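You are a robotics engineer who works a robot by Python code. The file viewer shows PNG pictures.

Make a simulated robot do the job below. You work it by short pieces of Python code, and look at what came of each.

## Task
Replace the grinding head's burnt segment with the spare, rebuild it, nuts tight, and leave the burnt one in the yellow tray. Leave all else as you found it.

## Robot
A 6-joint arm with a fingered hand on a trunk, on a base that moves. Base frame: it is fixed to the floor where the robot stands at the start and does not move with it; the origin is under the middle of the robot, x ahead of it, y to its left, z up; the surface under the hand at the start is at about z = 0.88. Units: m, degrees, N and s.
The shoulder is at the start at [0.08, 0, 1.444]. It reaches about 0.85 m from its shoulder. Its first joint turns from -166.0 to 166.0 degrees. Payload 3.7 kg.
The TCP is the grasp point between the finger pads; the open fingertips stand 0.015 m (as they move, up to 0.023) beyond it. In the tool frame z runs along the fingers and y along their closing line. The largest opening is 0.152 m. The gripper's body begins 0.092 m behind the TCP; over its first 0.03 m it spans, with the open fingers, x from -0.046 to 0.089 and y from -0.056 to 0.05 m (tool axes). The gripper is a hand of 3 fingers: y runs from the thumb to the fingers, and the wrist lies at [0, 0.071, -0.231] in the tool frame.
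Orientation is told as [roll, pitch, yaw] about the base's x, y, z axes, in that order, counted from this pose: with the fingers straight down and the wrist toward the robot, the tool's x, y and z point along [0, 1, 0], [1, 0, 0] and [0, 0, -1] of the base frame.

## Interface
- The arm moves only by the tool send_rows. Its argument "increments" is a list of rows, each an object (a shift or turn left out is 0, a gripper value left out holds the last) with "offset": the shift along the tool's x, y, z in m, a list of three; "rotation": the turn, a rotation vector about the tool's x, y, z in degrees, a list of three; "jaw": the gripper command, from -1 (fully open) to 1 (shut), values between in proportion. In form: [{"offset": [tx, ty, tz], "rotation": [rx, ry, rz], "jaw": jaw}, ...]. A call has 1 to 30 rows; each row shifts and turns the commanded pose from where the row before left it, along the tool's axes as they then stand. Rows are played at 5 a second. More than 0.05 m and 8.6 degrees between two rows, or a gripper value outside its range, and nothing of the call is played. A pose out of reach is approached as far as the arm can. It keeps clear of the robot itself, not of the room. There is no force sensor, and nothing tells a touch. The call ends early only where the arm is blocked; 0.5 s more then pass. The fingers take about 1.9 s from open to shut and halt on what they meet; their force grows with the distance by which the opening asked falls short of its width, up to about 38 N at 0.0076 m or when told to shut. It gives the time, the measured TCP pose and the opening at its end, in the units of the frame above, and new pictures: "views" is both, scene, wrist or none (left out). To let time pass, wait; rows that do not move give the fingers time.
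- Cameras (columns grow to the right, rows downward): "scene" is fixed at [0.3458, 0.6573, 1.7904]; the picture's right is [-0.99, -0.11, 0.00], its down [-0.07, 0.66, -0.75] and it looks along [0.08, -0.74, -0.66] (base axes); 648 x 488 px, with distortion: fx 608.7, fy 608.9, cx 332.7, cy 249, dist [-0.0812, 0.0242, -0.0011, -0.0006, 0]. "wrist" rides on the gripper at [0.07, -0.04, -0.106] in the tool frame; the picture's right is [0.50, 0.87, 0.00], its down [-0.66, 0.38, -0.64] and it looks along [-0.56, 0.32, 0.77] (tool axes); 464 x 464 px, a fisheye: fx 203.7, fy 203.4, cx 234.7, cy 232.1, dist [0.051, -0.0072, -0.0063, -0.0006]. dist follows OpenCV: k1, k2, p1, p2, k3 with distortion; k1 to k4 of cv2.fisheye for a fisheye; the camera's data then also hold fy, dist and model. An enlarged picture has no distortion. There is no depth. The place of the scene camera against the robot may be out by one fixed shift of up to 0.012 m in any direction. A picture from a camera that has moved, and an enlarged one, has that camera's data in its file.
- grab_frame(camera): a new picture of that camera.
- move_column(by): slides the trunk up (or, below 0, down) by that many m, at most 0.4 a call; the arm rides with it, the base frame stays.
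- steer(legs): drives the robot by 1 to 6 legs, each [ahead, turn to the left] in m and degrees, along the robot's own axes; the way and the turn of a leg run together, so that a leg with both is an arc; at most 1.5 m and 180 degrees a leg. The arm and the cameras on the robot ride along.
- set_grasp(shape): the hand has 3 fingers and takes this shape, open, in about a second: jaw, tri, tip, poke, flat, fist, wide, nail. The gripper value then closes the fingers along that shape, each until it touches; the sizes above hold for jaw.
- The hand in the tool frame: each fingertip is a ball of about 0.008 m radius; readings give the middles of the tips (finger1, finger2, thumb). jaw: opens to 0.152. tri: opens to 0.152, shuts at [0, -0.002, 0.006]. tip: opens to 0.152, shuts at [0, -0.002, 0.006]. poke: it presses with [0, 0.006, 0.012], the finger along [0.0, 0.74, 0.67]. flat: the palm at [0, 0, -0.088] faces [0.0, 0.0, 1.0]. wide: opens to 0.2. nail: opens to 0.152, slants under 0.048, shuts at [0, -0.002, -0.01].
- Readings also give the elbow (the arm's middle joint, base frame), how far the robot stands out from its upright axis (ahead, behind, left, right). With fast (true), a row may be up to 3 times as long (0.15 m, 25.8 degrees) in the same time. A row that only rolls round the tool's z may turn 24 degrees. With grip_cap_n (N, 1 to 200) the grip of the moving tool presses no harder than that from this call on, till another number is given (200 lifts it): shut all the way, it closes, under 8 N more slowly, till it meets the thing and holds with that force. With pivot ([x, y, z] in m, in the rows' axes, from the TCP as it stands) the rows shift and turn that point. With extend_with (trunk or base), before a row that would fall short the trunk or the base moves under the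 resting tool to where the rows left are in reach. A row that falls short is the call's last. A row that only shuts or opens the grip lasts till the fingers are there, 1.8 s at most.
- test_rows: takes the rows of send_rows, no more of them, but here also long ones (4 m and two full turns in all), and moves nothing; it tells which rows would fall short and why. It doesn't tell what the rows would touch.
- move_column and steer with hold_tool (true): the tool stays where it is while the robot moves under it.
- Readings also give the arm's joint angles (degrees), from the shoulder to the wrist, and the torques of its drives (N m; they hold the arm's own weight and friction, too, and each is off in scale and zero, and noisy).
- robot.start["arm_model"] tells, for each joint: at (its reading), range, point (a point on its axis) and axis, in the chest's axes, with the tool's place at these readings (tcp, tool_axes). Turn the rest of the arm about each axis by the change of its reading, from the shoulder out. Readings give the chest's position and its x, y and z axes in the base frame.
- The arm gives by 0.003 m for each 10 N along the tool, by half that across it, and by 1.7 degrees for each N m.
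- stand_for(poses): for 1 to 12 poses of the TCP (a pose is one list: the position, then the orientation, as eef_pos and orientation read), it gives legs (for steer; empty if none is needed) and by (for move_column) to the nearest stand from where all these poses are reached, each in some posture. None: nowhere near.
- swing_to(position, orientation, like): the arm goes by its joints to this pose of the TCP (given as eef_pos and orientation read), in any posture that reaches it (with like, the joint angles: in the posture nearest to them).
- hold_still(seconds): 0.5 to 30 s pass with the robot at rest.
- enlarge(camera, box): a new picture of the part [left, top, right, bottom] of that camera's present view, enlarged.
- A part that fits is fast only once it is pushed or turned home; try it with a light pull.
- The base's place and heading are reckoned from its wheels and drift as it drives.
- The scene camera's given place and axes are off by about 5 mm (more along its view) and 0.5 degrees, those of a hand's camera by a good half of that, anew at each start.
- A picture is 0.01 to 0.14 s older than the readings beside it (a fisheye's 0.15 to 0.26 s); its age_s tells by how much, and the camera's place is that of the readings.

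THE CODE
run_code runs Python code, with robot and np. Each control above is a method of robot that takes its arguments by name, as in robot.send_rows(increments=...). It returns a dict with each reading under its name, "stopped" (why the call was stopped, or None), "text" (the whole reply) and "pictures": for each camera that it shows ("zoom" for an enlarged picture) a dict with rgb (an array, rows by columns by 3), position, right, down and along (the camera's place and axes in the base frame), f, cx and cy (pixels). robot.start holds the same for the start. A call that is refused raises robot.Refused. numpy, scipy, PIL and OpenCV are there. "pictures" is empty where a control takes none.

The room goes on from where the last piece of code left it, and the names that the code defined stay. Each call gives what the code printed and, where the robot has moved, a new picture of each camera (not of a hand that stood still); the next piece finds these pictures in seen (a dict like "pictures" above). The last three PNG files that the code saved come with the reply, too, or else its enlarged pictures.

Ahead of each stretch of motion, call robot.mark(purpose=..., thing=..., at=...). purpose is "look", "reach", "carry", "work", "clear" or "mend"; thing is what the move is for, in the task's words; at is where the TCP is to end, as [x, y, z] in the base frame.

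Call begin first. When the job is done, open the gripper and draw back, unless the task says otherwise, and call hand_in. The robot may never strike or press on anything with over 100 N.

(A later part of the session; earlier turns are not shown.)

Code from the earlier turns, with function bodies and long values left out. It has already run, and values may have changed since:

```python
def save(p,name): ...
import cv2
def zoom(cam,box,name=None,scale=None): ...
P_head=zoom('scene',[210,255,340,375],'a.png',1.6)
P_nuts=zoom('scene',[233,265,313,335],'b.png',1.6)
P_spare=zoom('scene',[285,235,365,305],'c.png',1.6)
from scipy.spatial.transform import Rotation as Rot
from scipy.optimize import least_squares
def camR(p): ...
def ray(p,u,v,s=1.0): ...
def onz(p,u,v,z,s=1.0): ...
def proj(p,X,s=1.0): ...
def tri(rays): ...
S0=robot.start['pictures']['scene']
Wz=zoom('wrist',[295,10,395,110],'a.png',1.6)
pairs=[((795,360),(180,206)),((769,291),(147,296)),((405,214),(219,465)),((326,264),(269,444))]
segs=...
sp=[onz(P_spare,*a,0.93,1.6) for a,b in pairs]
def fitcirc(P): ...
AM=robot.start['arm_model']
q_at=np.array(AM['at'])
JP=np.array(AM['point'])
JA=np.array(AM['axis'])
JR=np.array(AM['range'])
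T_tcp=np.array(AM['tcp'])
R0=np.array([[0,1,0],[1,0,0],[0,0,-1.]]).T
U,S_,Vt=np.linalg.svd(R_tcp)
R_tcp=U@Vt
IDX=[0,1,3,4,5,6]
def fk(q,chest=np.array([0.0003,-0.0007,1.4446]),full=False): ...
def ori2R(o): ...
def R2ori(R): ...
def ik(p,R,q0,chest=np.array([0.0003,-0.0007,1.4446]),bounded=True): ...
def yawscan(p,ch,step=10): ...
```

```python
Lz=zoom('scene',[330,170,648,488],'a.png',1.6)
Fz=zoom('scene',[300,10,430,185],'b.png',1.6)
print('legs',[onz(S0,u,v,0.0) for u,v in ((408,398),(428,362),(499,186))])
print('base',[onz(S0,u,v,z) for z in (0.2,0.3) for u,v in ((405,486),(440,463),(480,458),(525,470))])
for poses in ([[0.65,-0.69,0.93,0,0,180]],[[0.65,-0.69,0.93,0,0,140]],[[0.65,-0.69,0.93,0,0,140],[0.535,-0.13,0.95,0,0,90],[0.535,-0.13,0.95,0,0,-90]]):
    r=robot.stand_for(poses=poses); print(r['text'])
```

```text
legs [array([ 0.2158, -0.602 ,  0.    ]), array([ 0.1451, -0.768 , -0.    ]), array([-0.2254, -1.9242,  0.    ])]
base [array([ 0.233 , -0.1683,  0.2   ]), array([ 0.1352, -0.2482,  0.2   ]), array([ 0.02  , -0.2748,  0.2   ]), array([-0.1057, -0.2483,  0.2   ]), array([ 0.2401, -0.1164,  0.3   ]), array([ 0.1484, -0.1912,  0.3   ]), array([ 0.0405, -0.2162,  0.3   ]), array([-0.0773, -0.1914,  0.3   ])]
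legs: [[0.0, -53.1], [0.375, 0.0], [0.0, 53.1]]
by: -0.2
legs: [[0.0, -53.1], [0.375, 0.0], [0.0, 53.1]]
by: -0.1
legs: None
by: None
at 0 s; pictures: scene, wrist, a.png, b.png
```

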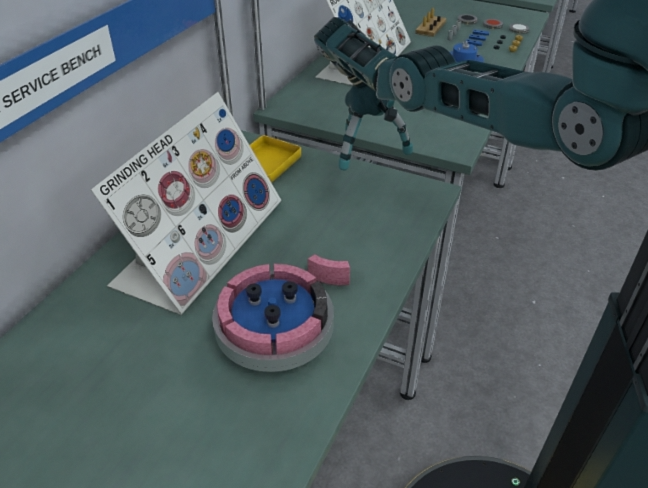

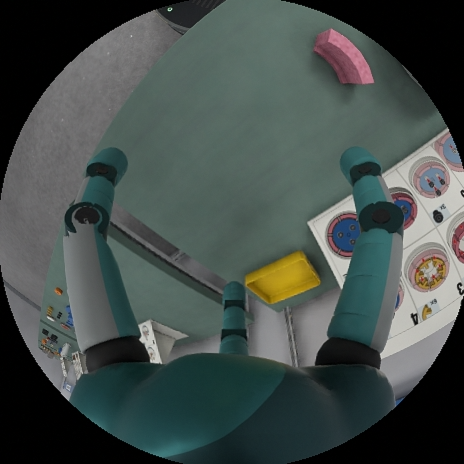

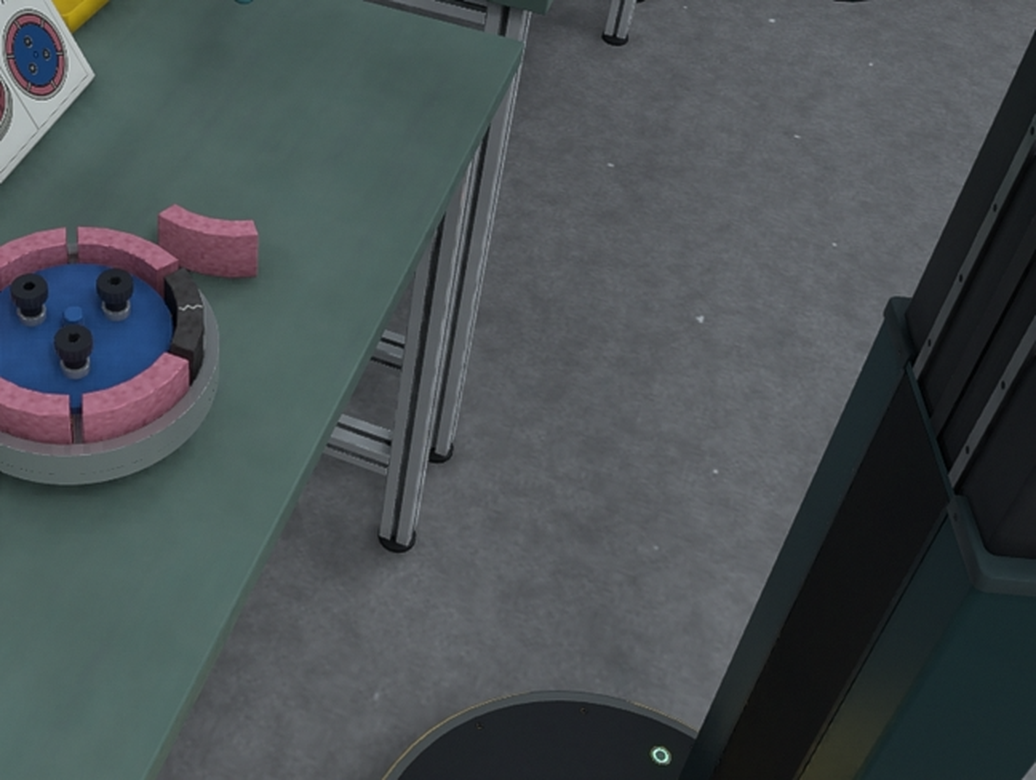

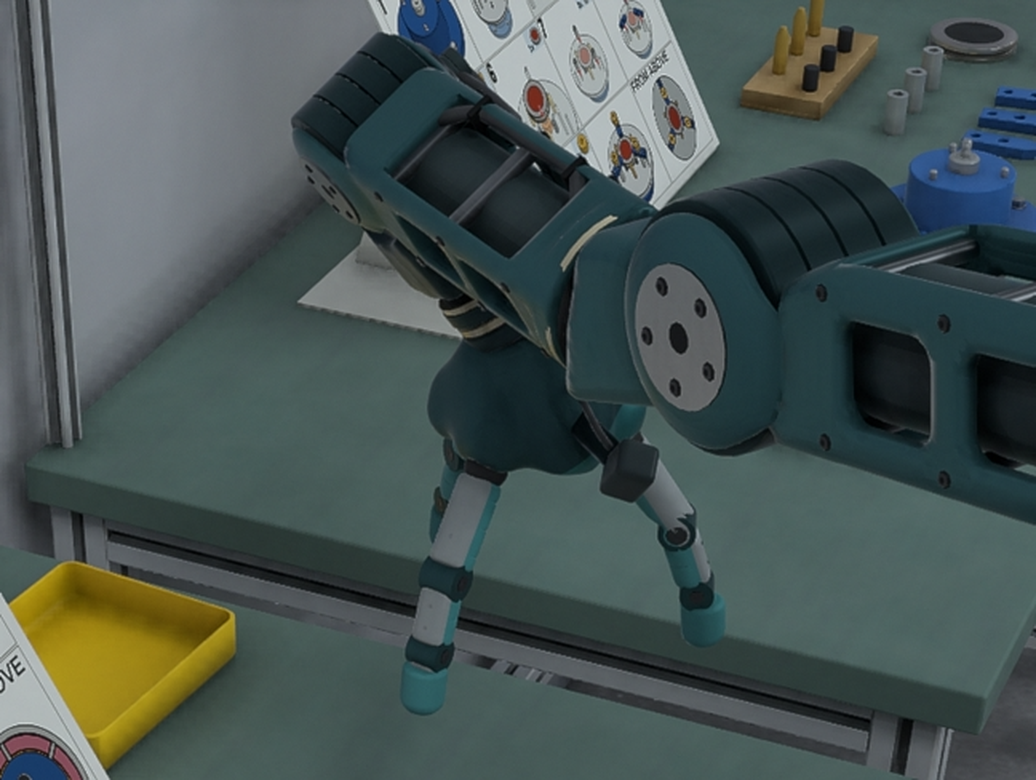

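```python
Bz=zoom('wrist',[140,0,240,70],'a.png',1.6)
nb=np.array([0.947,-0.322,0]);tb=np.array([0.322,0.947,0])
def bench(X): return np.array([X@nb,X@tb,X[2]])
br=onz(S0,281,199,0.882); bl=onz(S0,181,313,0.882)
print(bench(br),bench(bl))
for (u,v),ref in (((219,92),br),((92,188),bl)):
    o,d=ray(S0,u,v); s=(ref@tb-o@tb)/(d@tb); X=o+s*d; print(X,bench(X))
for z in (0.3,0.6,0.88): print(onz(S0,530,480,z),onz(S0,610,300,z))
Cz=zoom('scene',[500,0,648,220],'b.png',1.6)
```

```text
[ 0.7439 -0.3142  0.882 ] [0.7445 0.1085 0.882 ]
[ 0.7408 -0.5837  1.1421] [ 0.8895 -0.3142  1.1421]
[ 0.876  -0.1832  1.1491] [0.8885 0.1085 1.1491]
[-0.0872 -0.1635  0.3   ] [-0.4491 -0.8565  0.3   ]
[-0.      0.0017  0.6   ] [-0.2891 -0.5518  0.6   ]
[0.0813 0.1559 0.88  ] [-0.1397 -0.2674  0.88  ]
at 0 s; pictures: a.png, b.png
```

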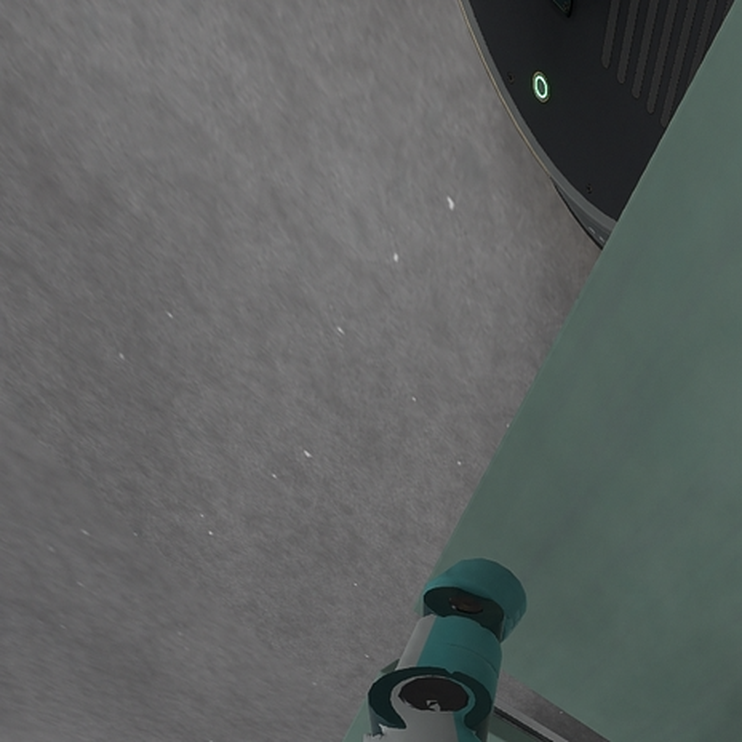

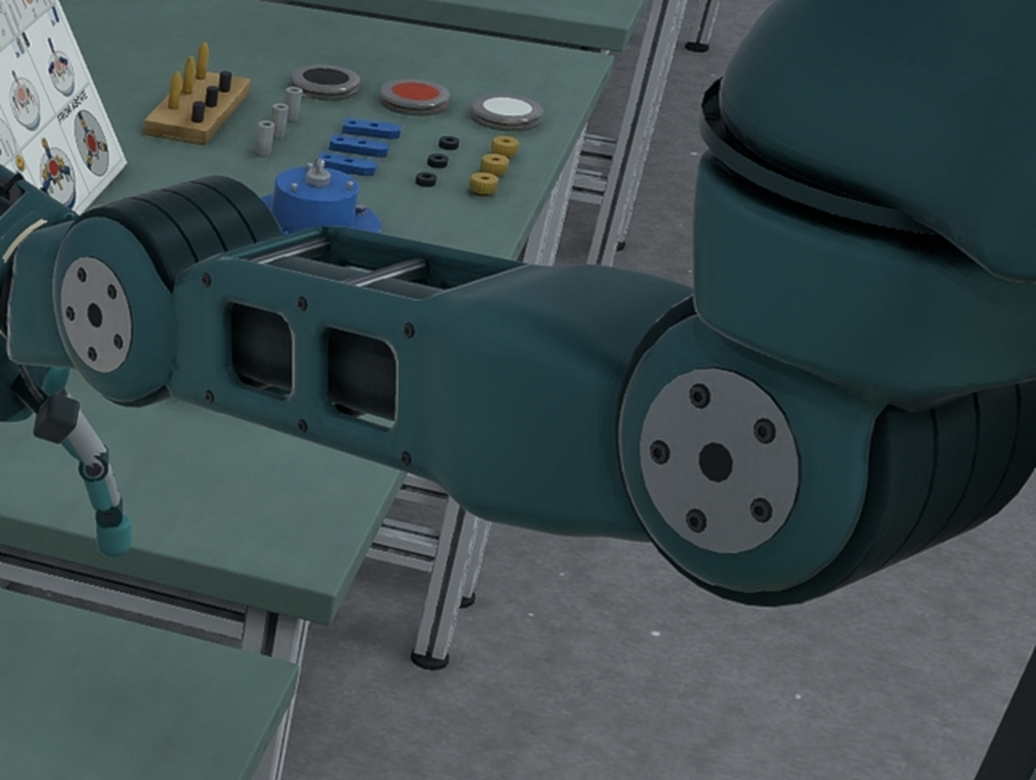

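```python
class St: pass
G=St(); G.p=np.array(robot.start['eef_pos']); G.R=ori2R([0,0,0]); G.jaw=-1.0; G.last=robot.start
G.p=np.array([0.3800,-0.4640,1.0978])
def Ry(yaw): return ori2R([0,0,yaw])
def gap2jaw(g): return float(np.clip(1-2*g/0.152,-1,1))
def mkrows(poses,p=None,R=None):
    p=G.p.copy() if p is None else p; R=G.R.copy() if R is None else R
    rows=[]
    for P,RR,j in poses:
        row={'offset':[float(x) for x in R.T@(P-p)],'rotation':[float(x) for x in Rot.from_matrix(R.T@RR).as_rotvec(degrees=True)]}
        if j is not None: row['jaw']=float(j)
        rows.append(row); p,R=np.array(P,float),RR
    return rows
def yaw_of(R): return R2ori(R)[2]
G.yaw=0.0
def path(wps,vmax=0.04,wmax=8.3,ease=True,blend=0.0,start=None):
    """wps: list of (pos,yaw,jaw). Smooth polyline through them; gives poses (pos,R,jaw)"""
    p0,y0,j0=(G.p,G.yaw,G.jaw) if start is None else start
    K=[np.r_[p0,y0,j0]]
    for P,y,j in wps: K.append(np.r_[P,K[-1][3] if y is None else y,K[-1][4] if j is None else j])
    K=np.array(K,float)
    d=np.maximum(np.linalg.norm(np.diff(K[:,:3],axis=0),axis=1)/vmax,np.abs(np.diff(K[:,3]))/wmax); d=np.maximum(d,1e-6)
    s=np.r_[0,np.cumsum(d)]; L=s[-1]
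    n=int(np.ceil(L+(1.6 if ease and L>1.5 else 0)))
    if ease and L>1.5:
        w=np.ones(n); w[0]=0.5; w[-1]=0.3
        if n>3: w[-2]=0.7
        t=np.cumsum(w)/w.sum()*L
    else: t=np.arange(1,n+1)/n*L
    def at(x): return np.array([np.interp(x,s,K[:,i]) for i in range(5)])
    out=[]
    for x in t:
        b=min(blend,x,L-x)
        v=np.mean([at(x+k*b) for k in np.linspace(-1,1,9)],axis=0) if b>0 else at(x)
        out.append((v[:3],v[3],v[4]))
    return out
def toposes(pl): return [(np.array(P,float),Ry(y),j) for P,y,j in pl]
def show(r):
    print('t',r['time_s'],'pos',r['eef_pos'],'ori',r['orientation'],'gap',r['finger_gap'],'stopped',r['stopped'])
    print('  tips',r['fingertips'],'q',r['joint angles'],'tq',r['joint torques'],'chest',r['chest position'])
def test(pl):
    r=robot.test_rows(increments=mkrows(toposes(pl))); print(len(pl),r['text']); return r
def go(pl,views='none',quiet=False,**kw):
    r=None
    for i in range(0,len(pl),30):
        part=pl[i:i+30]
        args=dict(increments=mkrows(toposes(part)),**kw)
        if views!='none' and i+30>=len(pl): args['views']=views
        r=robot.send_rows(**args)
        G.p=np.array(part[-1][0],float); G.yaw=float(part[-1][1]); G.R=Ry(G.yaw)
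        if part[-1][2] is not None: G.jaw=float(part[-1][2])
        G.last=r
        if r['stopped']:
            print('STOPPED',r['text']); break
    if not quiet: show(r); print('  err mm',(np.array(r['eef_pos'])-G.p)*1000)
    return r
pl=path([((0.49,-0.16,1.07),140,gap2jaw(0.10))])
test(pl)
# check the reach from the planned stand
def ikw(p,yaw,sh,head,zc,q0=None):
    # shoulder sh (xy), heading head, chest height zc
    Rz=Rot.from_euler('z',-head,degrees=True).as_matrix()
    pp=Rz@np.array([p[0]-sh[0],p[1]-sh[1],p[2]])+np.array([0.08,0,0])
    rad=np.degrees(np.arctan2(pp[1],pp[0]-0.08)); rel=(yaw-head-rad+180)%360-180
    q0=[-rad,30,0,70,-30*np.sign(rel),-90,-rel]
    q,e=ik(pp,Ry(yaw-head),q0,np.array([0,0,zc]),bounded=False)
    return q.round(0),round(e,4),bool(np.all((q>=JR[:,0]-1e-6)&(q<=JR[:,1]+1e-6)) and e<1e-3)
sh=(0.12,-0.335)
for p,y,zc in (((0.44,-0.15,0.935),191,1.479),((0.44,-0.15,1.02),191,1.479),((0.44,-0.272,0.92),80,1.479),((0.44,-0.272,0.92),200,1.479),((0.44,-0.272,0.92),140,1.479),((0.44,-0.272,0.92),-100,1.479),((0.64,-0.69,0.93),120,1.25),((0.64,-0.69,1.0),120,1.25),((0.64,-0.69,0.93),120,1.3)):
    print(p,y,zc,ikw(p,y,sh,-70,zc))
```

```text
19 would fall short: row 1, 2, 3, 4, 5 (row 1: joint 5 at its end (1 is at the shoulder); short by 0.008 m and 3.0 degrees; another posture of the arm reaches the last pose; with extend_with the robot looks for a place from which the rows are in reach)
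fingertips at the last pose, as now bent (base frame): [[0.411, -0.189, 1.064], [0.505, -0.077, 1.064], [0.554, -0.214, 1.064]]
(0.44, -0.15, 0.935) 191 1.479 (array([-104.,    1.,    0.,  103.,  -16.,  -67., -155.]), np.float64(0.0), True)
(0.44, -0.15, 1.02) 191 1.479 (array([-104.,    5.,    0.,  117.,  -15.,  -85., -160.]), np.float64(0.0), True)
(0.44, -0.272, 0.92) 80 1.479 (array([ -92.,   10.,    0.,   88.,  -38., -116.,  -70.]), np.float64(0.0), False)
(0.44, -0.272, 0.92) 200 1.479 (array([-79.,  -7.,   0., 108.,   8., -62., 167.]), np.float64(0.0), True)
(0.44, -0.272, 0.92) 140 1.479 (array([ -92.,   -2.,    0.,  103.,  -35.,  -81., -118.]), np.float64(0.0), True)
(0.44, -0.272, 0.92) -100 1.479 (array([-69.,   2.,   0.,  99.,  39., -92., 103.]), np.float64(0.0), True)
(0.64, -0.69, 0.93) 120 1.25 (array([ -39.,   58.,    0.,   52.,  -19.,  -75., -152.]), np.float64(0.0), True)
(0.64, -0.69, 1.0) 120 1.25 (array([ -39.,   64.,    0.,   56.,  -18.,  -84., -155.]), np.float64(0.0), True)
(0.64, -0.69, 0.93) 120 1.3 (array([ -39.,   56.,    0.,   46.,  -20.,  -67., -149.]), np.float64(0.0), True)
at 0 s; pictures: scene, wrist
```

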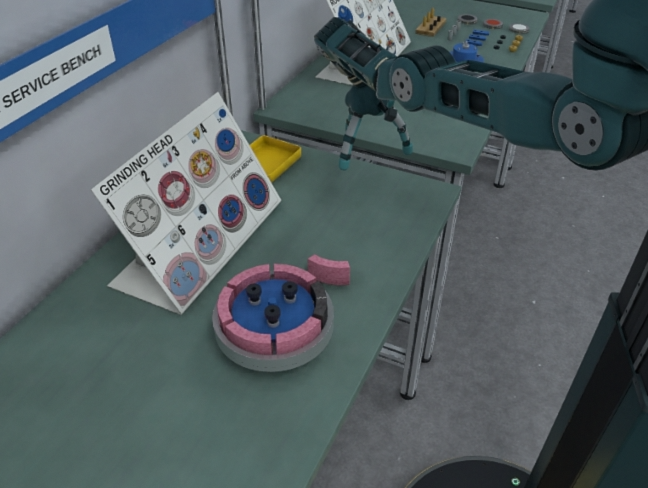

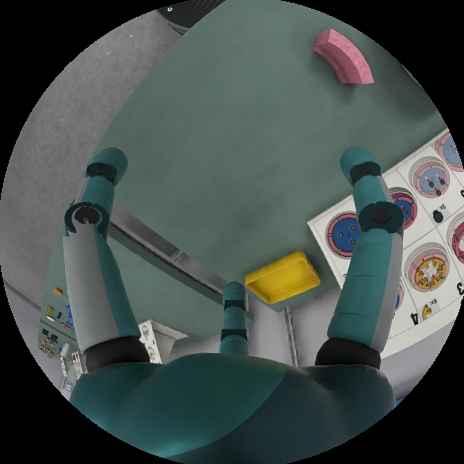

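```python
pl=path([((0.395,-0.44,1.065),30,-0.85),((0.49,-0.16,1.05),140,gap2jaw(0.10))],blend=1.5)
r=test(pl)
print(r.keys())
```

```text
19 every row is in reach
fingertips at the last pose, as now bent (base frame): [[0.411, -0.189, 1.044], [0.504, -0.077, 1.044], [0.554, -0.214, 1.044]]
dict_keys(['stopped', 'text', 'every row is in reach', 'fingertips at the last pose, as now bent (base frame)', 'pictures'])
at 0 s; pictures: scene, wrist
```

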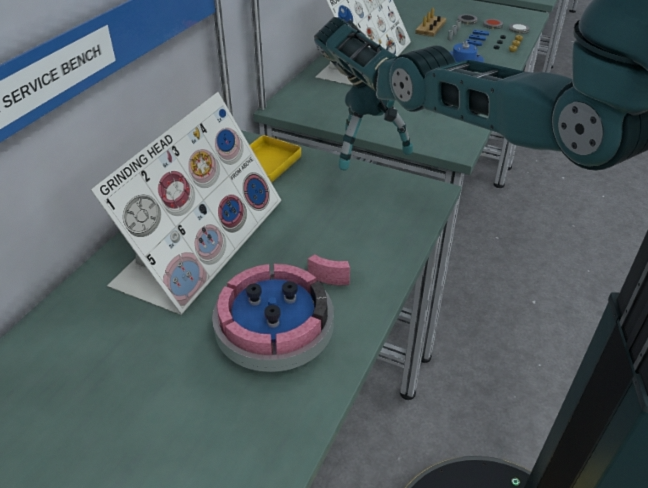

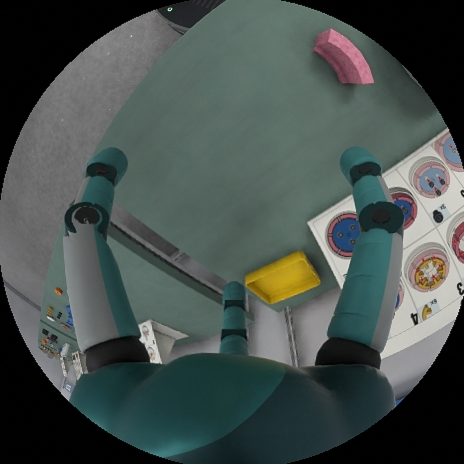

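```python
pl=path([((0.395,-0.44,1.065),30,-0.85),((0.50,-0.155,1.03),140,gap2jaw(0.10))],blend=1.5)
robot.mark(purpose='reach',thing='nuts of the grinding head',at=[0.50,-0.155,1.03])
r=go(pl)
```

```text
t 4.2 pos [0.4984, -0.1547, 1.0312] ori [0.1, -0.2, 140.1] gap 0.0981 stopped None
  tips [[0.0506, 0.0297, 0.0064], [-0.0498, 0.029, 0.0056], [-0.0006, -0.0587, 0.0058]] q [16.6, 20.1, 0.0, 106.0, -14.8, -88.7, -161.5] tq [0.31, 11.62, 0.38, 4.3, -0.16, 0.57, -0.02] chest [0.0004, -0.0006, 1.4446]
  err mm [-1.6  0.3  1.2]
at 4 s; pictures: scene, wrist
```

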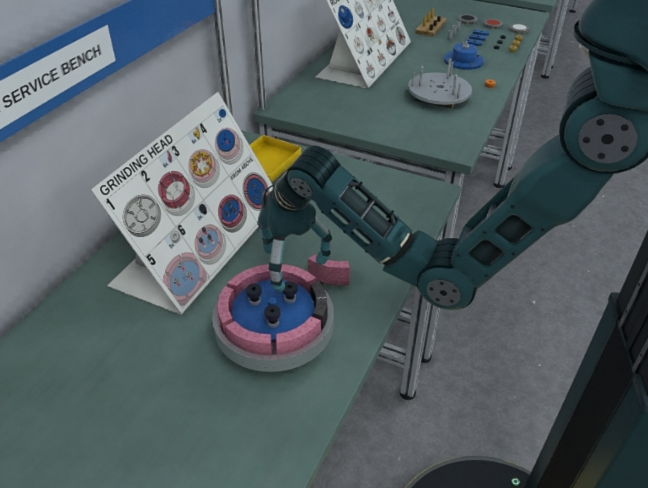

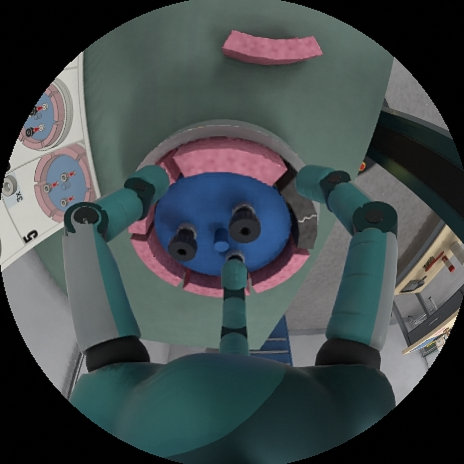

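```python
OBS=[]  # wrist pictures with readings
W1=seen['wrist']; S1=seen['scene']
H1=zoom('wrist',[130,120,330,310],'a.png',1.8)
C1=zoom('wrist',[340,70,464,260],'b.png',1.6)
SP1=zoom('wrist',[210,10,335,90],'c.png',1.6)
R1=G.last
print({k:v for k,v in W1.items() if k!='rgb'})
print(G.last['stands out'],G.last['elbow'])
```

```text
{'position': array([ 0.4866, -0.2329,  1.1371]), 'right': array([-0.9854,  0.1703,  0.0037]), 'down': array([0.1329, 0.755 , 0.6422]), 'along': array([ 0.1065,  0.6332, -0.7666]), 'f': 203.7, 'cx': 234.7, 'cy': 232.1, 'fy': 203.4, 'dist': array([ 0.051 , -0.0072, -0.0063, -0.0006]), 'model': 'fisheye', 'age_s': 0.227}
[0.571, 0.268, 0.304, 0.304] [0.2237, -0.0403, 1.1339]
at 4 s; pictures: a.png, b.png, c.png
```

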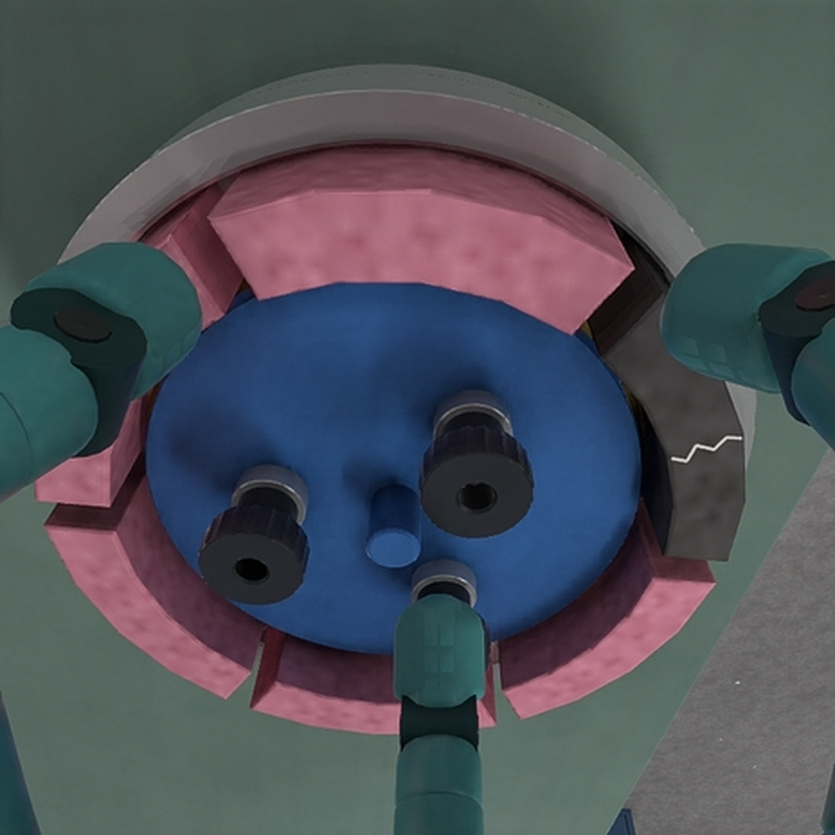

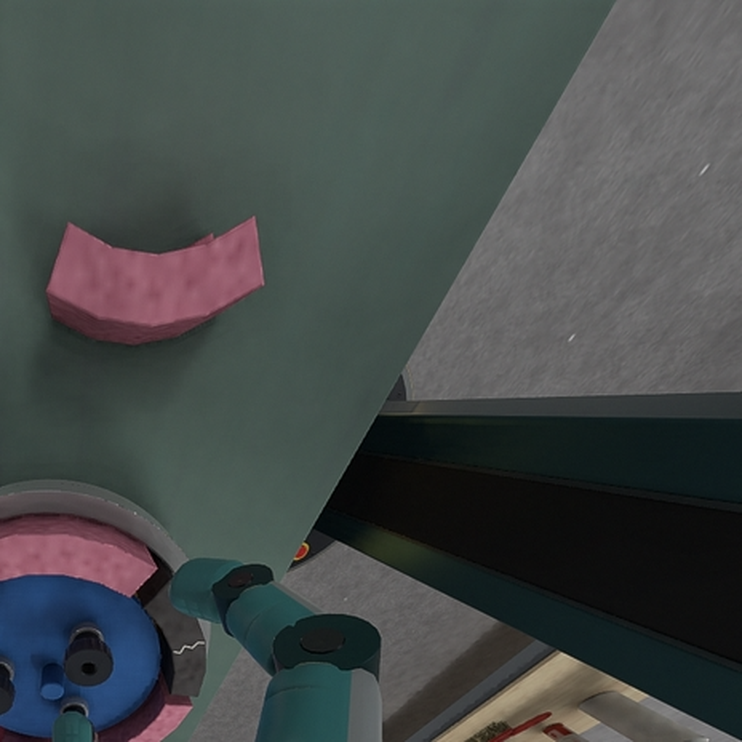

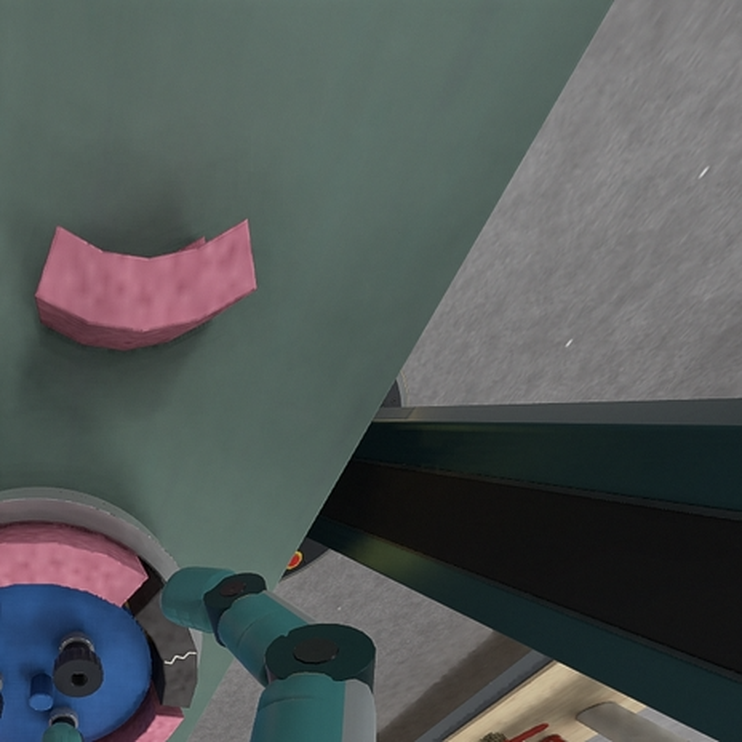

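```python
def hline(p,u,v,s):
    o,d=ray(p,u,v,s); return o[:2],d[:2]/np.linalg.norm(d[:2])
def isect(a,b):
    t=np.linalg.solve(np.c_[a[1],-b[1]],b[0]-a[0]); return a[0]+t[0]*a[1]
sc=hline(S0,570,395,1.0)
print('col front right',isect(hline(C1,600,420,1.6),sc))
o,d=hline(C1,620,672,1.6)
for x in (-0.04,-0.06,-0.08): print('col left',o+d*(x-o[0])/d[0])
head=-71;dist=0.272
for h in (0,-25,-50,-71):
    s=0.08*np.array([np.cos(np.radians(h)),np.sin(np.radians(h))]); print(h,s,ikw(G.p,140,s,h,1.479))
for dd in (0.1,0.2,dist):
    s=(0.08+dd)*np.array([np.cos(np.radians(head)),np.sin(np.radians(head))]); print(dd,s,ikw(G.p,140,s,head,1.479))
b=dist*np.array([np.cos(np.radians(head)),np.sin(np.radians(head)),0]); print(b,bench(b),np.linalg.norm(b[:2]-np.array([0.205,-0.602])))
```

```text
col front right [-0.0701 -0.1268]
col left [-0.04    0.0719]
col left [-0.06    0.0835]
col left [-0.08   0.095]
0 [0.08 0.  ] (array([  17.,   18.,    0.,  102.,  -15.,  -82., -160.]), np.float64(0.0), True)
-25 [ 0.0725 -0.0338] (array([ -13.,   17.,    0.,  102.,  -18.,  -83., -155.]), np.float64(0.0), True)
-50 [ 0.0514 -0.0613] (array([ -43.,   20.,    0.,   98.,  -21.,  -83., -151.]), np.float64(0.0), True)
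-71 [ 0.026  -0.0756] (array([ -66.,   24.,    0.,   92.,  -22.,  -82., -148.]), np.float64(0.0), True)
0.1 [ 0.0586 -0.1702] (array([ -80.,   19.,    0.,   99.,  -29.,  -89., -138.]), np.float64(0.0), True)
0.2 [ 0.0912 -0.2647] (array([ -95.,   18.,    0.,  100.,  -35.,  -97., -128.]), np.float64(0.0), True)
0.272 [ 0.1146 -0.3328] (array([-105.,   20.,    0.,   97.,  -39., -101., -120.]), np.float64(0.0), True)
[ 0.0886 -0.2572  0.    ] [ 0.1667 -0.215   0.    ] 0.363950068181157
at 4 s; pictures: none, as the robot has not moved
```

```python
robot.mark(purpose='reach',thing='grinding head and yellow tray',at=[0.50,-0.155,1.03])
r=robot.move_column(by=0.034,hold_tool=True); show(r)
r=robot.steer(legs=[[0,-71],[0.272,0]],hold_tool=True); print(r['text']); G.last=r
```

```text
t 5.4 pos [0.4987, -0.1549, 1.0308] ori [0.0, -0.2, 140.0] gap 0.0985 stopped None
  tips [[0.0506, 0.0297, 0.0064], [-0.0498, 0.029, 0.0056], [-0.0006, -0.0587, 0.0058]] q [16.6, 17.7, 0.0, 101.8, -14.9, -82.3, -159.7] tq [0.29, 10.55, 0.07, 5.03, -0.25, 0.48, -0.09] chest [-0.0008, -0.0014, 1.477]
time_s: 21.2
eef_pos: [0.5022, -0.1347, 1.0305]
orientation: [0.0, 0.0, 141.7]
finger_gap: 0.0985
shape: jaw
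fingertips: [[0.0506, 0.0297, 0.0064], [-0.0498, 0.029, 0.0056], [-0.0006, -0.0587, 0.0058]]
joint angles: [-104.0, 19.1, 0.0, 99.5, -39.4, -102.5, -120.1]
joint torques: [0.02, 11.1, 0.27, 4.66, -0.6, 0.3, 0.07]
elbow: [0.2495, -0.2385, 1.1632]
trunk travel left (down, up): [-0.838, 0.002]
robot x, y, heading: [0.0978, -0.2461, -67.9]
stands out: [0.268, 0.268, 0.466, 0.304]
chest position: [0.1002, -0.2471, 1.4771]
chest axes: [[0.3774, -0.9261, 0.0001], [0.9261, 0.3774, -0.0001], [0.0, 0.0001, 1.0]]
at 21 s; pictures: scene, wrist
```

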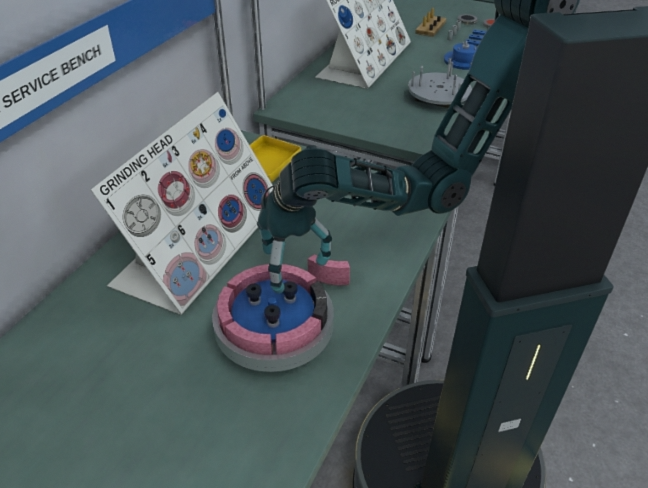

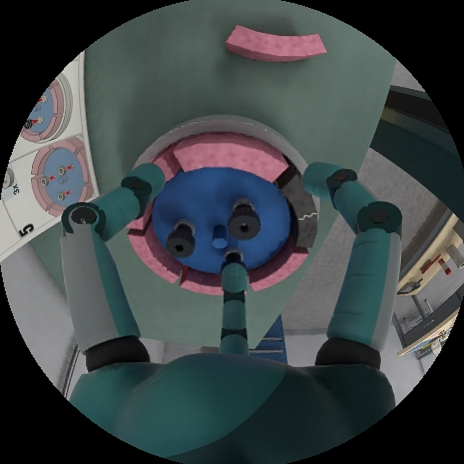

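```python
G.p=np.array(G.last['eef_pos']); G.yaw=G.last['orientation'][2]; G.R=Ry(G.yaw)
W2=seen['wrist']; R2=G.last
H2=zoom('wrist',[130,120,330,310],'a.png',2.2)
N2=zoom('wrist',[160,185,270,280],'b.png',2.2)
SP2=zoom('wrist',[220,20,330,80],'c.png',2.2)
print({k:v for k,v in W2.items() if k!='rgb'})
for p in (H2,N2,SP2): print(p['f'],p['cx'],p['cy'],p['position'])
```

```text
{'position': array([ 0.4904, -0.2128,  1.1367]), 'right': array([-0.9897,  0.1437,  0.0011]), 'down': array([0.1108, 0.758 , 0.6428]), 'along': array([ 0.0916,  0.6363, -0.7661]), 'f': 203.7, 'cx': 234.7, 'cy': 232.1, 'fy': 203.4, 'dist': array([ 0.051 , -0.0072, -0.0063, -0.0006]), 'model': 'fisheye', 'age_s': 0.252}
396.5 244.6 276.8 [ 0.4904 -0.2128  1.1367]
821.1 318.1 230.0 [ 0.4904 -0.2128  1.1367]
507.4 55.5 914.7 [ 0.4904 -0.2128  1.1367]
at 21 s; pictures: a.png, b.png, c.png
```

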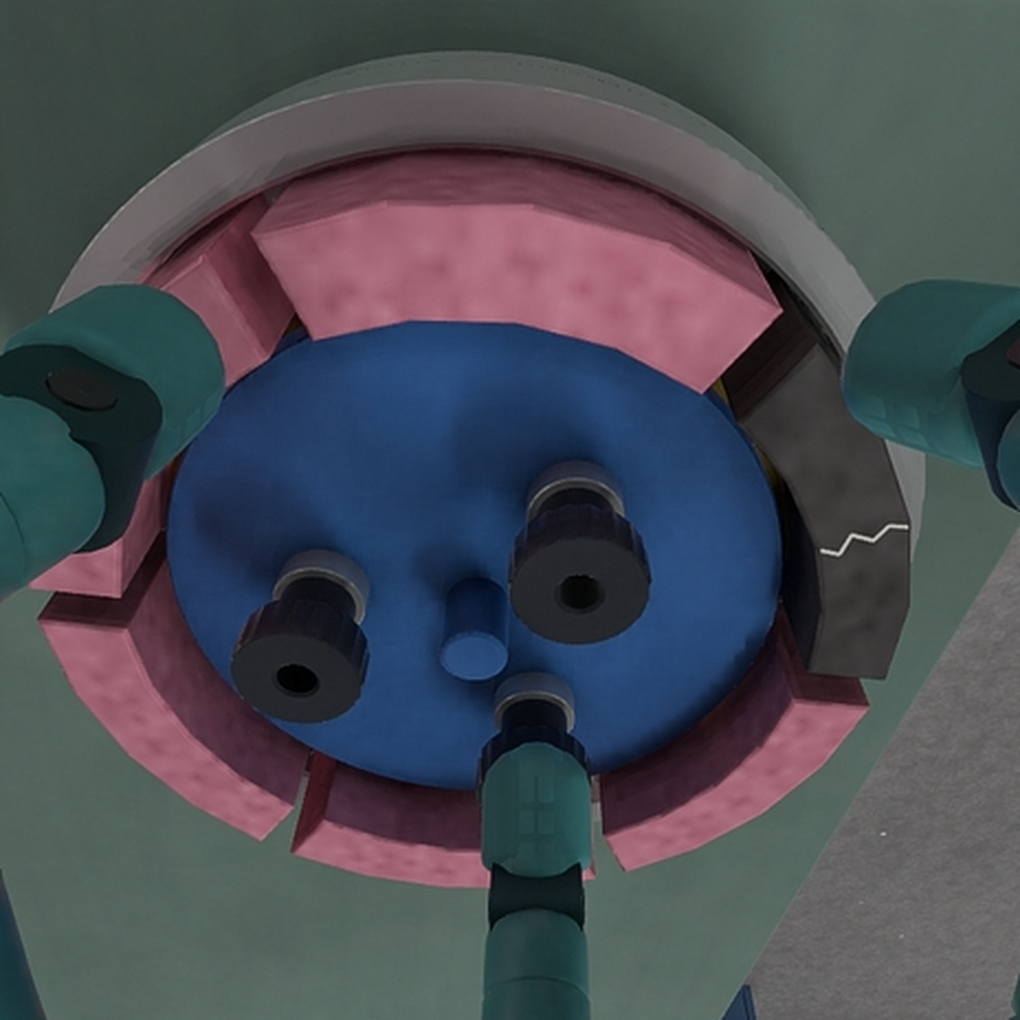

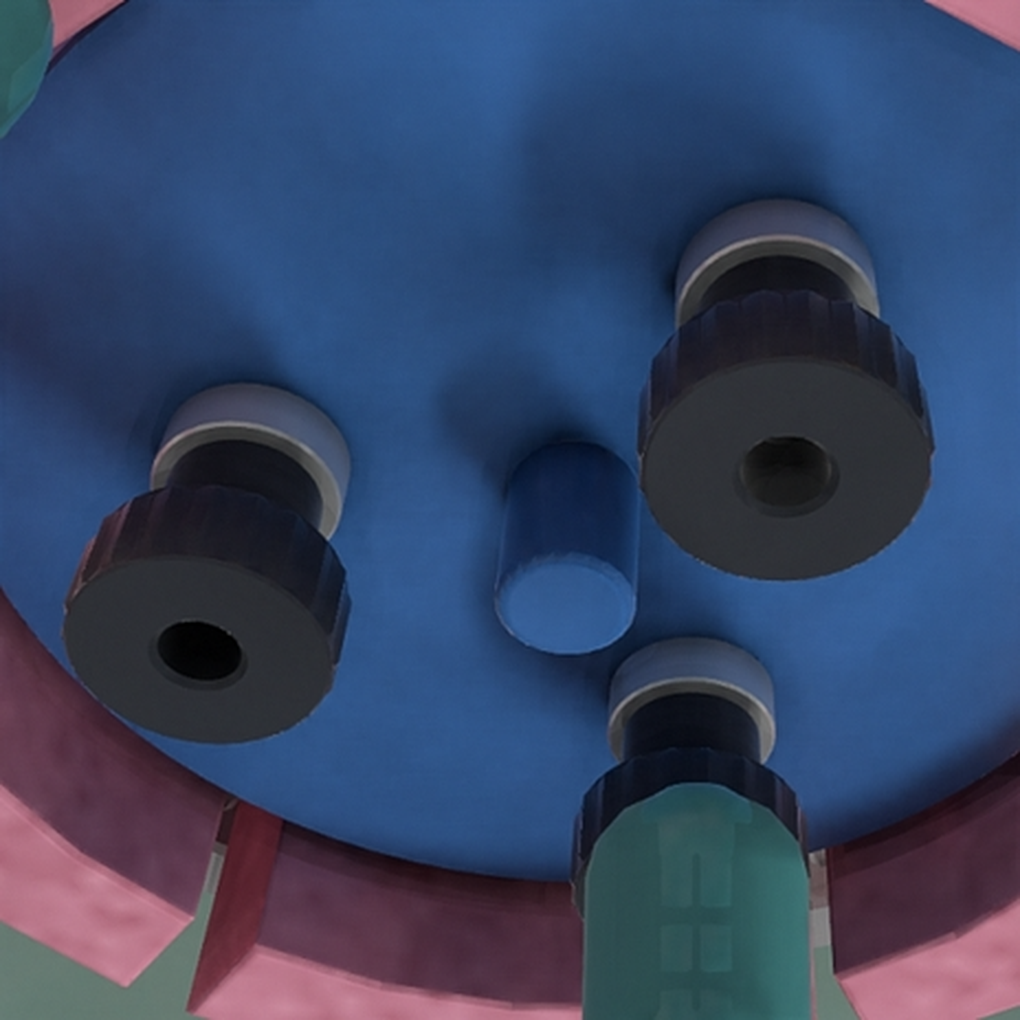

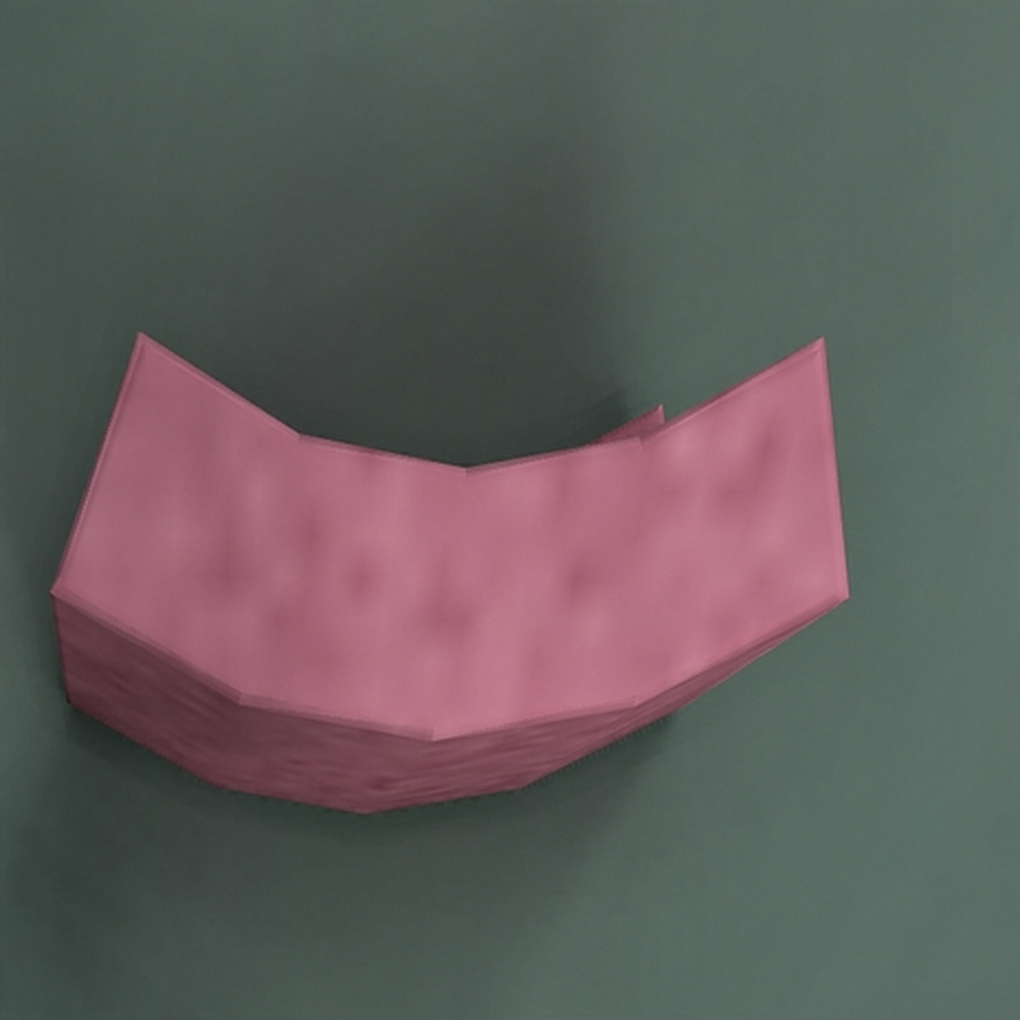

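```python
VIEWS={'S':dict(kind='scene'),'W0':dict(kind='wrist',old=True,r=robot.start),'W1':dict(kind='wrist',old=True,r=R1),'W2':dict(kind='wrist',old=False,r=R2)}
OB=[]
def add(view,p,s,d,sig=1.5):
    for k,uv in d.items(): OB.append((view,{kk:vv for kk,vv in p.items() if kk!='rgb'},s,k,np.array(uv,float),sig))
add('S',P_head,1.6,{f'{a}.{k}':v for a,s in segs.items() for k,v in s.items()},2.5)
add('S',P_nuts,1.6,{'n1':(303,262),'n2':(703,239),'n3':(511,504),'knob':(511,389)},2)
add('S',P_spare,1.6,{f's{i}':pairs[i][0] for i in range(4)},2)
add('W0',Wz,1.6,{f's{i}':pairs[i][1] for i in range(4)},1.5)
add('W1',H1,1.8,{'B.o1':(208,218),'B.i1':(258,299),'B.i2':(572,335),'B.o2':(635,267),'X.i2':(664,555),'X.o2':(728,561),'C.o1':(715,581),'C.o2':(521,719),'E.o1':(227,699),'E.o2':(45,528),'D.o2':(249,707),'n1':(252,570),'n2':(476,497),'knob':(392,547)})
add('W1',C1,1.6,{'s2':(69,222),'s3':(47,292),'s1':(255,215),'s0':(264,285)})
add('W2',H2,2.2,{'B.o1':(253,235),'B.i1':(312,339),'B.i2':(704,393),'B.o2':(782,311),'X.o1':(818,345),'X.i1':(739,422),'X.i2':(805,672),'X.o2':(886,679),'C.i1':(793,698),'C.o1':(870,707),'C.i2':(607,838),'C.o2':(624,870),'D.o1':(594,879),'D.i2':(324,822),'D.o2':(291,852),'E.i1':(293,809),'E.o1':(262,840),'E.i2':(128,628),'E.o2':(38,620),'A.i1':(123,597),'A.o1':(29,587),'A.i2':(268,358),'A.o2':(203,253)},2)
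add('W2',N2,2.2,{'n2':(787,474),'n1':(200,652),'knob':(566,604)},2)
add('W2',SP2,2.2,{'s2':(139,332),'s3':(51,593),'s1':(823,337),'s0':(849,598)},3)
CAL=dict(scene=np.zeros(6),mount=np.zeros(6),frame=np.array([0.0,0.0,0.0]))
def rv(v): return cv2.Rodrigues(np.array(v,float))[0]
def fixcam(p,kind,cal,r=None,old=False,noise=None):
    q=dict(p); Rc=camR(p); pos=np.array(p['position'],float)
    if kind=='scene':
        pos=pos+cal['scene'][:3]; Rc=Rc@rv(cal['scene'][3:]).T
    else:
        # mount correction in camera axes
        pos=pos+Rc.T@cal['mount'][:3]; Rc=rv(cal['mount'][3:]).T@Rc
        if noise is not None:
            tcp=np.array(r['eef_pos']); Rn=rv(noise[3:]); pos=tcp+Rn@(pos-tcp)+noise[:3]; Rc=Rc@Rn.T
    if old or kind=='scene':
        c0=np.array([0.53,-0.13,0]); Rz=rv([0,0,cal['frame'][2]])
        pos=c0+Rz@(pos-c0)+np.r_[cal['frame'][:2],0]; Rc=Rc@Rz.T
    q['position']=pos; q['right'],q['down'],q['along']=Rc
    return q
PTS={}
def BA(verbose=True,planes=True):
    names=sorted({o[3] for o in OB}); vn=[v for v in VIEWS if VIEWS[v]['kind']=='wrist']
    for k in names:
        if k not in PTS:
            o=[o for o in OB if o[3]==k][-1]; V=VIEWS[o[0]]
            PTS[k]=onz(fixcam(o[1],V['kind'],CAL,V.get('r'),V.get('old',False)),*o[4],0.945,o[2])
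    x0=np.r_[CAL['scene'],CAL['mount'],CAL['frame'],np.zeros(6*len(vn)),np.concatenate([PTS[k] for k in names])]
    groups={}
    for o in OB: groups.setdefault((o[0],o[1]['f'],o[1]['cx'],o[1]['cy'],o[2]),[]).append(o)
    def un(x):
        cal=dict(scene=x[:6],mount=x[6:12],frame=x[12:15]); nz={v:x[15+6*i:21+6*i] for i,v in enumerate(vn)}
        P=x[15+6*len(vn):].reshape(-1,3); return cal,nz,dict(zip(names,P))
    def f(x,det=False):
        cal,nz,P=un(x); res=[];info=[]
        for key,os_ in groups.items():
            V=VIEWS[key[0]]; c=fixcam(os_[0][1],V['kind'],cal,V.get('r'),V.get('old',False),nz.get(key[0]))
            e=proj(c,[P[o[3]] for o in os_],key[4])-np.array([o[4] for o in os_])
            res.append((e/np.array([o[5] for o in os_])[:,None]).ravel()); info+=[(key[0],o[3],ee.round(1)) for o,ee in zip(os_,e)]
        if det: return info
        res+=[cal['scene'][:3]/0.009,cal['scene'][3:]/np.radians(0.5),cal['mount'][:3]/0.002,cal['mount'][3:]/np.radians(0.3),cal['frame']/0.1]
        for v in vn: res+=[nz[v][:3]/0.0003,nz[v][3:]/np.radians(0.08)]
        if planes:
            for grp in ([k for k in names if '.' in k and k[0] in 'ABCDEX'],[k for k in names if k in('s0','s1','s2','s3')],[k for k in names if k in('n1','n2','n3')]):
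                z=np.array([P[k][2] for k in grp]); res.append((z-z.mean())/0.0003)
        return np.concatenate(res)
    s=least_squares(f,x0,loss='soft_l1',x_scale=0.001,max_nfev=40)
    cal,nz,P=un(s.x); CAL.update({k:v.copy() for k,v in cal.items()}); PTS.update(P)
    for v in vn: VIEWS[v]['nz']=nz[v]
    if verbose:
        cov=np.linalg.inv(s.jac.T@s.jac); sd=np.sqrt(np.diag(cov))
        print('cost',s.cost,'n',len(s.fun)); print('scene',cal['scene'][:3]*1000,np.degrees(cal['scene'][3:]))
        print('mount',cal['mount'][:3]*1000,np.degrees(cal['mount'][3:]),'sd',sd[6:9]*1000,np.degrees(sd[9:12])); print('frame',cal['frame'][:2]*1000,np.degrees(cal['frame'][2]))
        for k in ('n1','n2','n3','knob','s0','s1','s2','s3','X.o1','X.i1','X.i2','X.o2'):
            i=15+6*len(vn)+3*names.index(k); print(k,P[k],(sd[i:i+3]*1000).round(1))
        print('big',[i for i in f(s.x,True) if np.abs(i[2]).max()>4])
        print(fitcirc([P[k] for k in names if '.o' in k]),fitcirc([P[k] for k in names if '.i' in k]),fitcirc([P[k] for k in ('n1','n2','n3')]))
BA()
```

```text
cost 87.10481429941979 n 232
scene [-26.1451  79.8386  26.2031] [-0.4629  0.6018  1.1656]
mount [-4.0986 -7.6286 19.9463] [ 0.2933 -0.2561  0.2686] sd [ 3.4354 13.7816 17.7015] [0.2136 0.3344 0.3679]
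frame [ 0.9852 18.0068] 0.411761164643906
n1 [ 0.5736 -0.0707  0.9683] [ 6.6  7.8 24.6]
n2 [ 0.5043 -0.0866  0.9683] [ 4.1  7.2 24.6]
n3 [ 0.5227 -0.0078  0.968 ] [12.8 56.5 24.6]
knob [ 0.5343 -0.059   0.954 ] [ 5.2  8.2 24.9]
s0 [ 0.3991 -0.2378  0.8959] [ 0.8  2.8 26.2]
s1 [ 0.4066 -0.2578  0.8959] [ 0.8  2.6 26.1]
s2 [ 0.4835 -0.2701  0.8956] [ 3.1  2.7 26.1]
s3 [ 0.497  -0.2532  0.8954] [ 3.6  2.8 26.1]
X.o1 [ 0.4519 -0.1283  0.9518] [ 2.3  5.7 24.9]
X.i1 [ 0.4673 -0.1139  0.9519] [ 2.8  6.2 24.9]
X.i2 [ 0.4498 -0.0382  0.9517] [ 2.6  8.9 24.9]
X.o2 [ 0.4294 -0.0328  0.952 ] [ 2.2  9.1 24.9]
big [('S', 'B.i1', array([-1.3,  4.1])), ('S', 'n3', array([-0.2, 49.5])), ('W0', 's2', array([ 4.4, -0.3])), ('W0', 's3', array([ 5.1, -2.4]))]
(array([ 0.5343, -0.0595]), np.float64(0.10767006559307642), np.float64(0.00040850259880573843)) (array([ 0.5342, -0.0585]), np.float64(0.08694983890492808), np.float64(0.00035761099150861774)) (array([ 0.5328, -0.0517]), np.float64(0.045047974752846644), np.float64(1.6940093612401874e-15))
at 21 s; pictures: none, as the robot has not moved
```

```python
import inspect
_ls=least_squares
def least_squares_lm(f,x0,**k): return _ls(f,x0,method='lm',x_scale='jac')
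def BA(verbose=True,planes=True):
    names=sorted({o[3] for o in OB}); vn=[v for v in VIEWS if VIEWS[v]['kind']=='wrist']
    for k in names:
        if k not in PTS:
            o=[o for o in OB if o[3]==k][-1]; V=VIEWS[o[0]]
            PTS[k]=onz(fixcam(o[1],V['kind'],CAL,V.get('r'),V.get('old',False)),*o[4],0.945,o[2])
    x0=np.r_[CAL['scene'],CAL['mount'],CAL['frame'],np.zeros(6*len(vn)),np.concatenate([PTS[k] for k in names])]
    groups={}
    for o in OB: groups.setdefault((o[0],o[1]['f'],o[1]['cx'],o[1]['cy'],o[2]),[]).append(o)
    def un(x):
        cal=dict(scene=x[:6],mount=x[6:12],frame=x[12:15]); nz={v:x[15+6*i:21+6*i] for i,v in enumerate(vn)}
        P=x[15+6*len(vn):].reshape(-1,3); return cal,nz,dict(zip(names,P))
    def f(x,det=False):
        cal,nz,P=un(x); res=[];info=[]
        for key,os_ in groups.items():
            V=VIEWS[key[0]]; c=fixcam(os_[0][1],V['kind'],cal,V.get('r'),V.get('old',False),nz.get(key[0]))
            e=proj(c,[P[o[3]] for o in os_],key[4])-np.array([o[4] for o in os_])
            res.append((e/np.array([o[5] for o in os_])[:,None]).ravel())
            if det: info+=[(key[0],o[3],ee.round(1)) for o,ee in zip(os_,e)]
        if det: return info
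        res+=[cal['scene'][:3]/0.009,cal['scene'][3:]/np.radians(0.5),cal['mount'][:3]/0.002,cal['mount'][3:]/np.radians(0.3),cal['frame']/0.1]
        for v in vn: res+=[nz[v][:3]/0.0003,nz[v][3:]/np.radians(0.08)]
        if planes:
            for grp in ([k for k in names if '.' in k and k[0] in 'ABCDEX'],[k for k in names if k in('s0','s1','s2','s3')],[k for k in names if k in('n1','n2','n3')]):
                z=np.array([P[k][2] for k in grp]); res.append((z-z.mean())/0.0003)
        return np.concatenate(res)
    x=x0.copy()
    for it in range(8):
        r0=f(x); J=np.array([(f(x+1e-6*e)-r0)/1e-6 for e in np.eye(len(x))]).T
        dx=np.linalg.lstsq(J,-r0,rcond=None)[0]; x=x+dx
        if np.abs(dx).max()<2e-6: break
    cal,nz,P=un(x); CAL.update({k:v.copy() for k,v in cal.items()}); PTS.update(P)
    for v in vn: VIEWS[v]['nz']=nz[v]
    if verbose:
        cov=np.linalg.inv(J.T@J); sd=np.sqrt(np.diag(cov))
        print('it',it,'chi2',(f(x)**2).sum(),'dof',len(r0)-len(x)); print('scene',cal['scene'][:3]*1000,np.degrees(cal['scene'][3:]))
        print('mount',cal['mount'][:3]*1000,np.degrees(cal['mount'][3:]),'sd',sd[6:9]*1000,np.degrees(sd[9:12])); print('frame',cal['frame'][:2]*1000,np.degrees(cal['frame'][2]))
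        for k in ('n1','n2','n3','knob','s0','s1','s2','s3','X.o1','X.i1','X.i2','X.o2'):
            i=15+6*len(vn)+3*names.index(k); print(k,P[k],(sd[i:i+3]*1000).round(1))
        print('big',[i for i in f(x,True) if np.abs(i[2]).max()>4])
        print(fitcirc([P[k] for k in names if '.o' in k]),fitcirc([P[k] for k in names if '.i' in k]),fitcirc([P[k] for k in ('n1','n2','n3')]))
CAL=dict(scene=np.zeros(6),mount=np.zeros(6),frame=np.array([0.0,0.02,0.0])); PTS={}
BA()
```

```text
it 3 chi2 85.65551603116366 dof 103
scene [-17.9528   5.35    -2.0898] [-0.3885  0.5093  0.9031]
mount [ 1.7619  0.0534 -0.0833] [ 0.0424 -0.4337  0.551 ] sd [0.9664 1.4197 1.6449] [0.1427 0.2079 0.1982]
frame [ 1.2335 16.4469] 0.4184737463088049
n1 [ 0.5617 -0.0879  1.0001] [1.5 1.5 2.3]
n2 [ 0.4974 -0.1023  1.0002] [1.1 1.3 2.3]
n3 [ 0.5168 -0.0393  1.0002] [1.4 1.8 2.4]
knob [ 0.5254 -0.0767  0.9868] [1.3 1.5 2.4]
s0 [ 0.3992 -0.2412  0.9332] [0.6 0.5 2.7]
s1 [ 0.4062 -0.2599  0.9332] [0.6 0.5 2.7]
s2 [ 0.4773 -0.2718  0.9327] [0.8 0.6 2.8]
s3 [ 0.4899 -0.2563  0.9326] [0.9 0.6 2.8]
X.o1 [ 0.4487 -0.1406  0.9849] [0.9 1.1 2.4]
X.i1 [ 0.463  -0.1273  0.9849] [0.9 1.2 2.4]
X.i2 [ 0.4472 -0.057   0.9847] [1.1 1.6 2.4]
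X.o2 [ 0.4282 -0.0518  0.985 ] [1.1 1.7 2.4]
big []
(array([ 0.5254, -0.0771]), np.float64(0.09986696630916557), np.float64(0.0003972106627914684)) (array([ 0.5253, -0.0763]), np.float64(0.08064903318675594), np.float64(0.00036605269194865745)) (array([ 0.5254, -0.0764]), np.float64(0.03808663262265019), np.float64(5.986379660544885e-16))
at 21 s; pictures: none, as the robot has not moved
```

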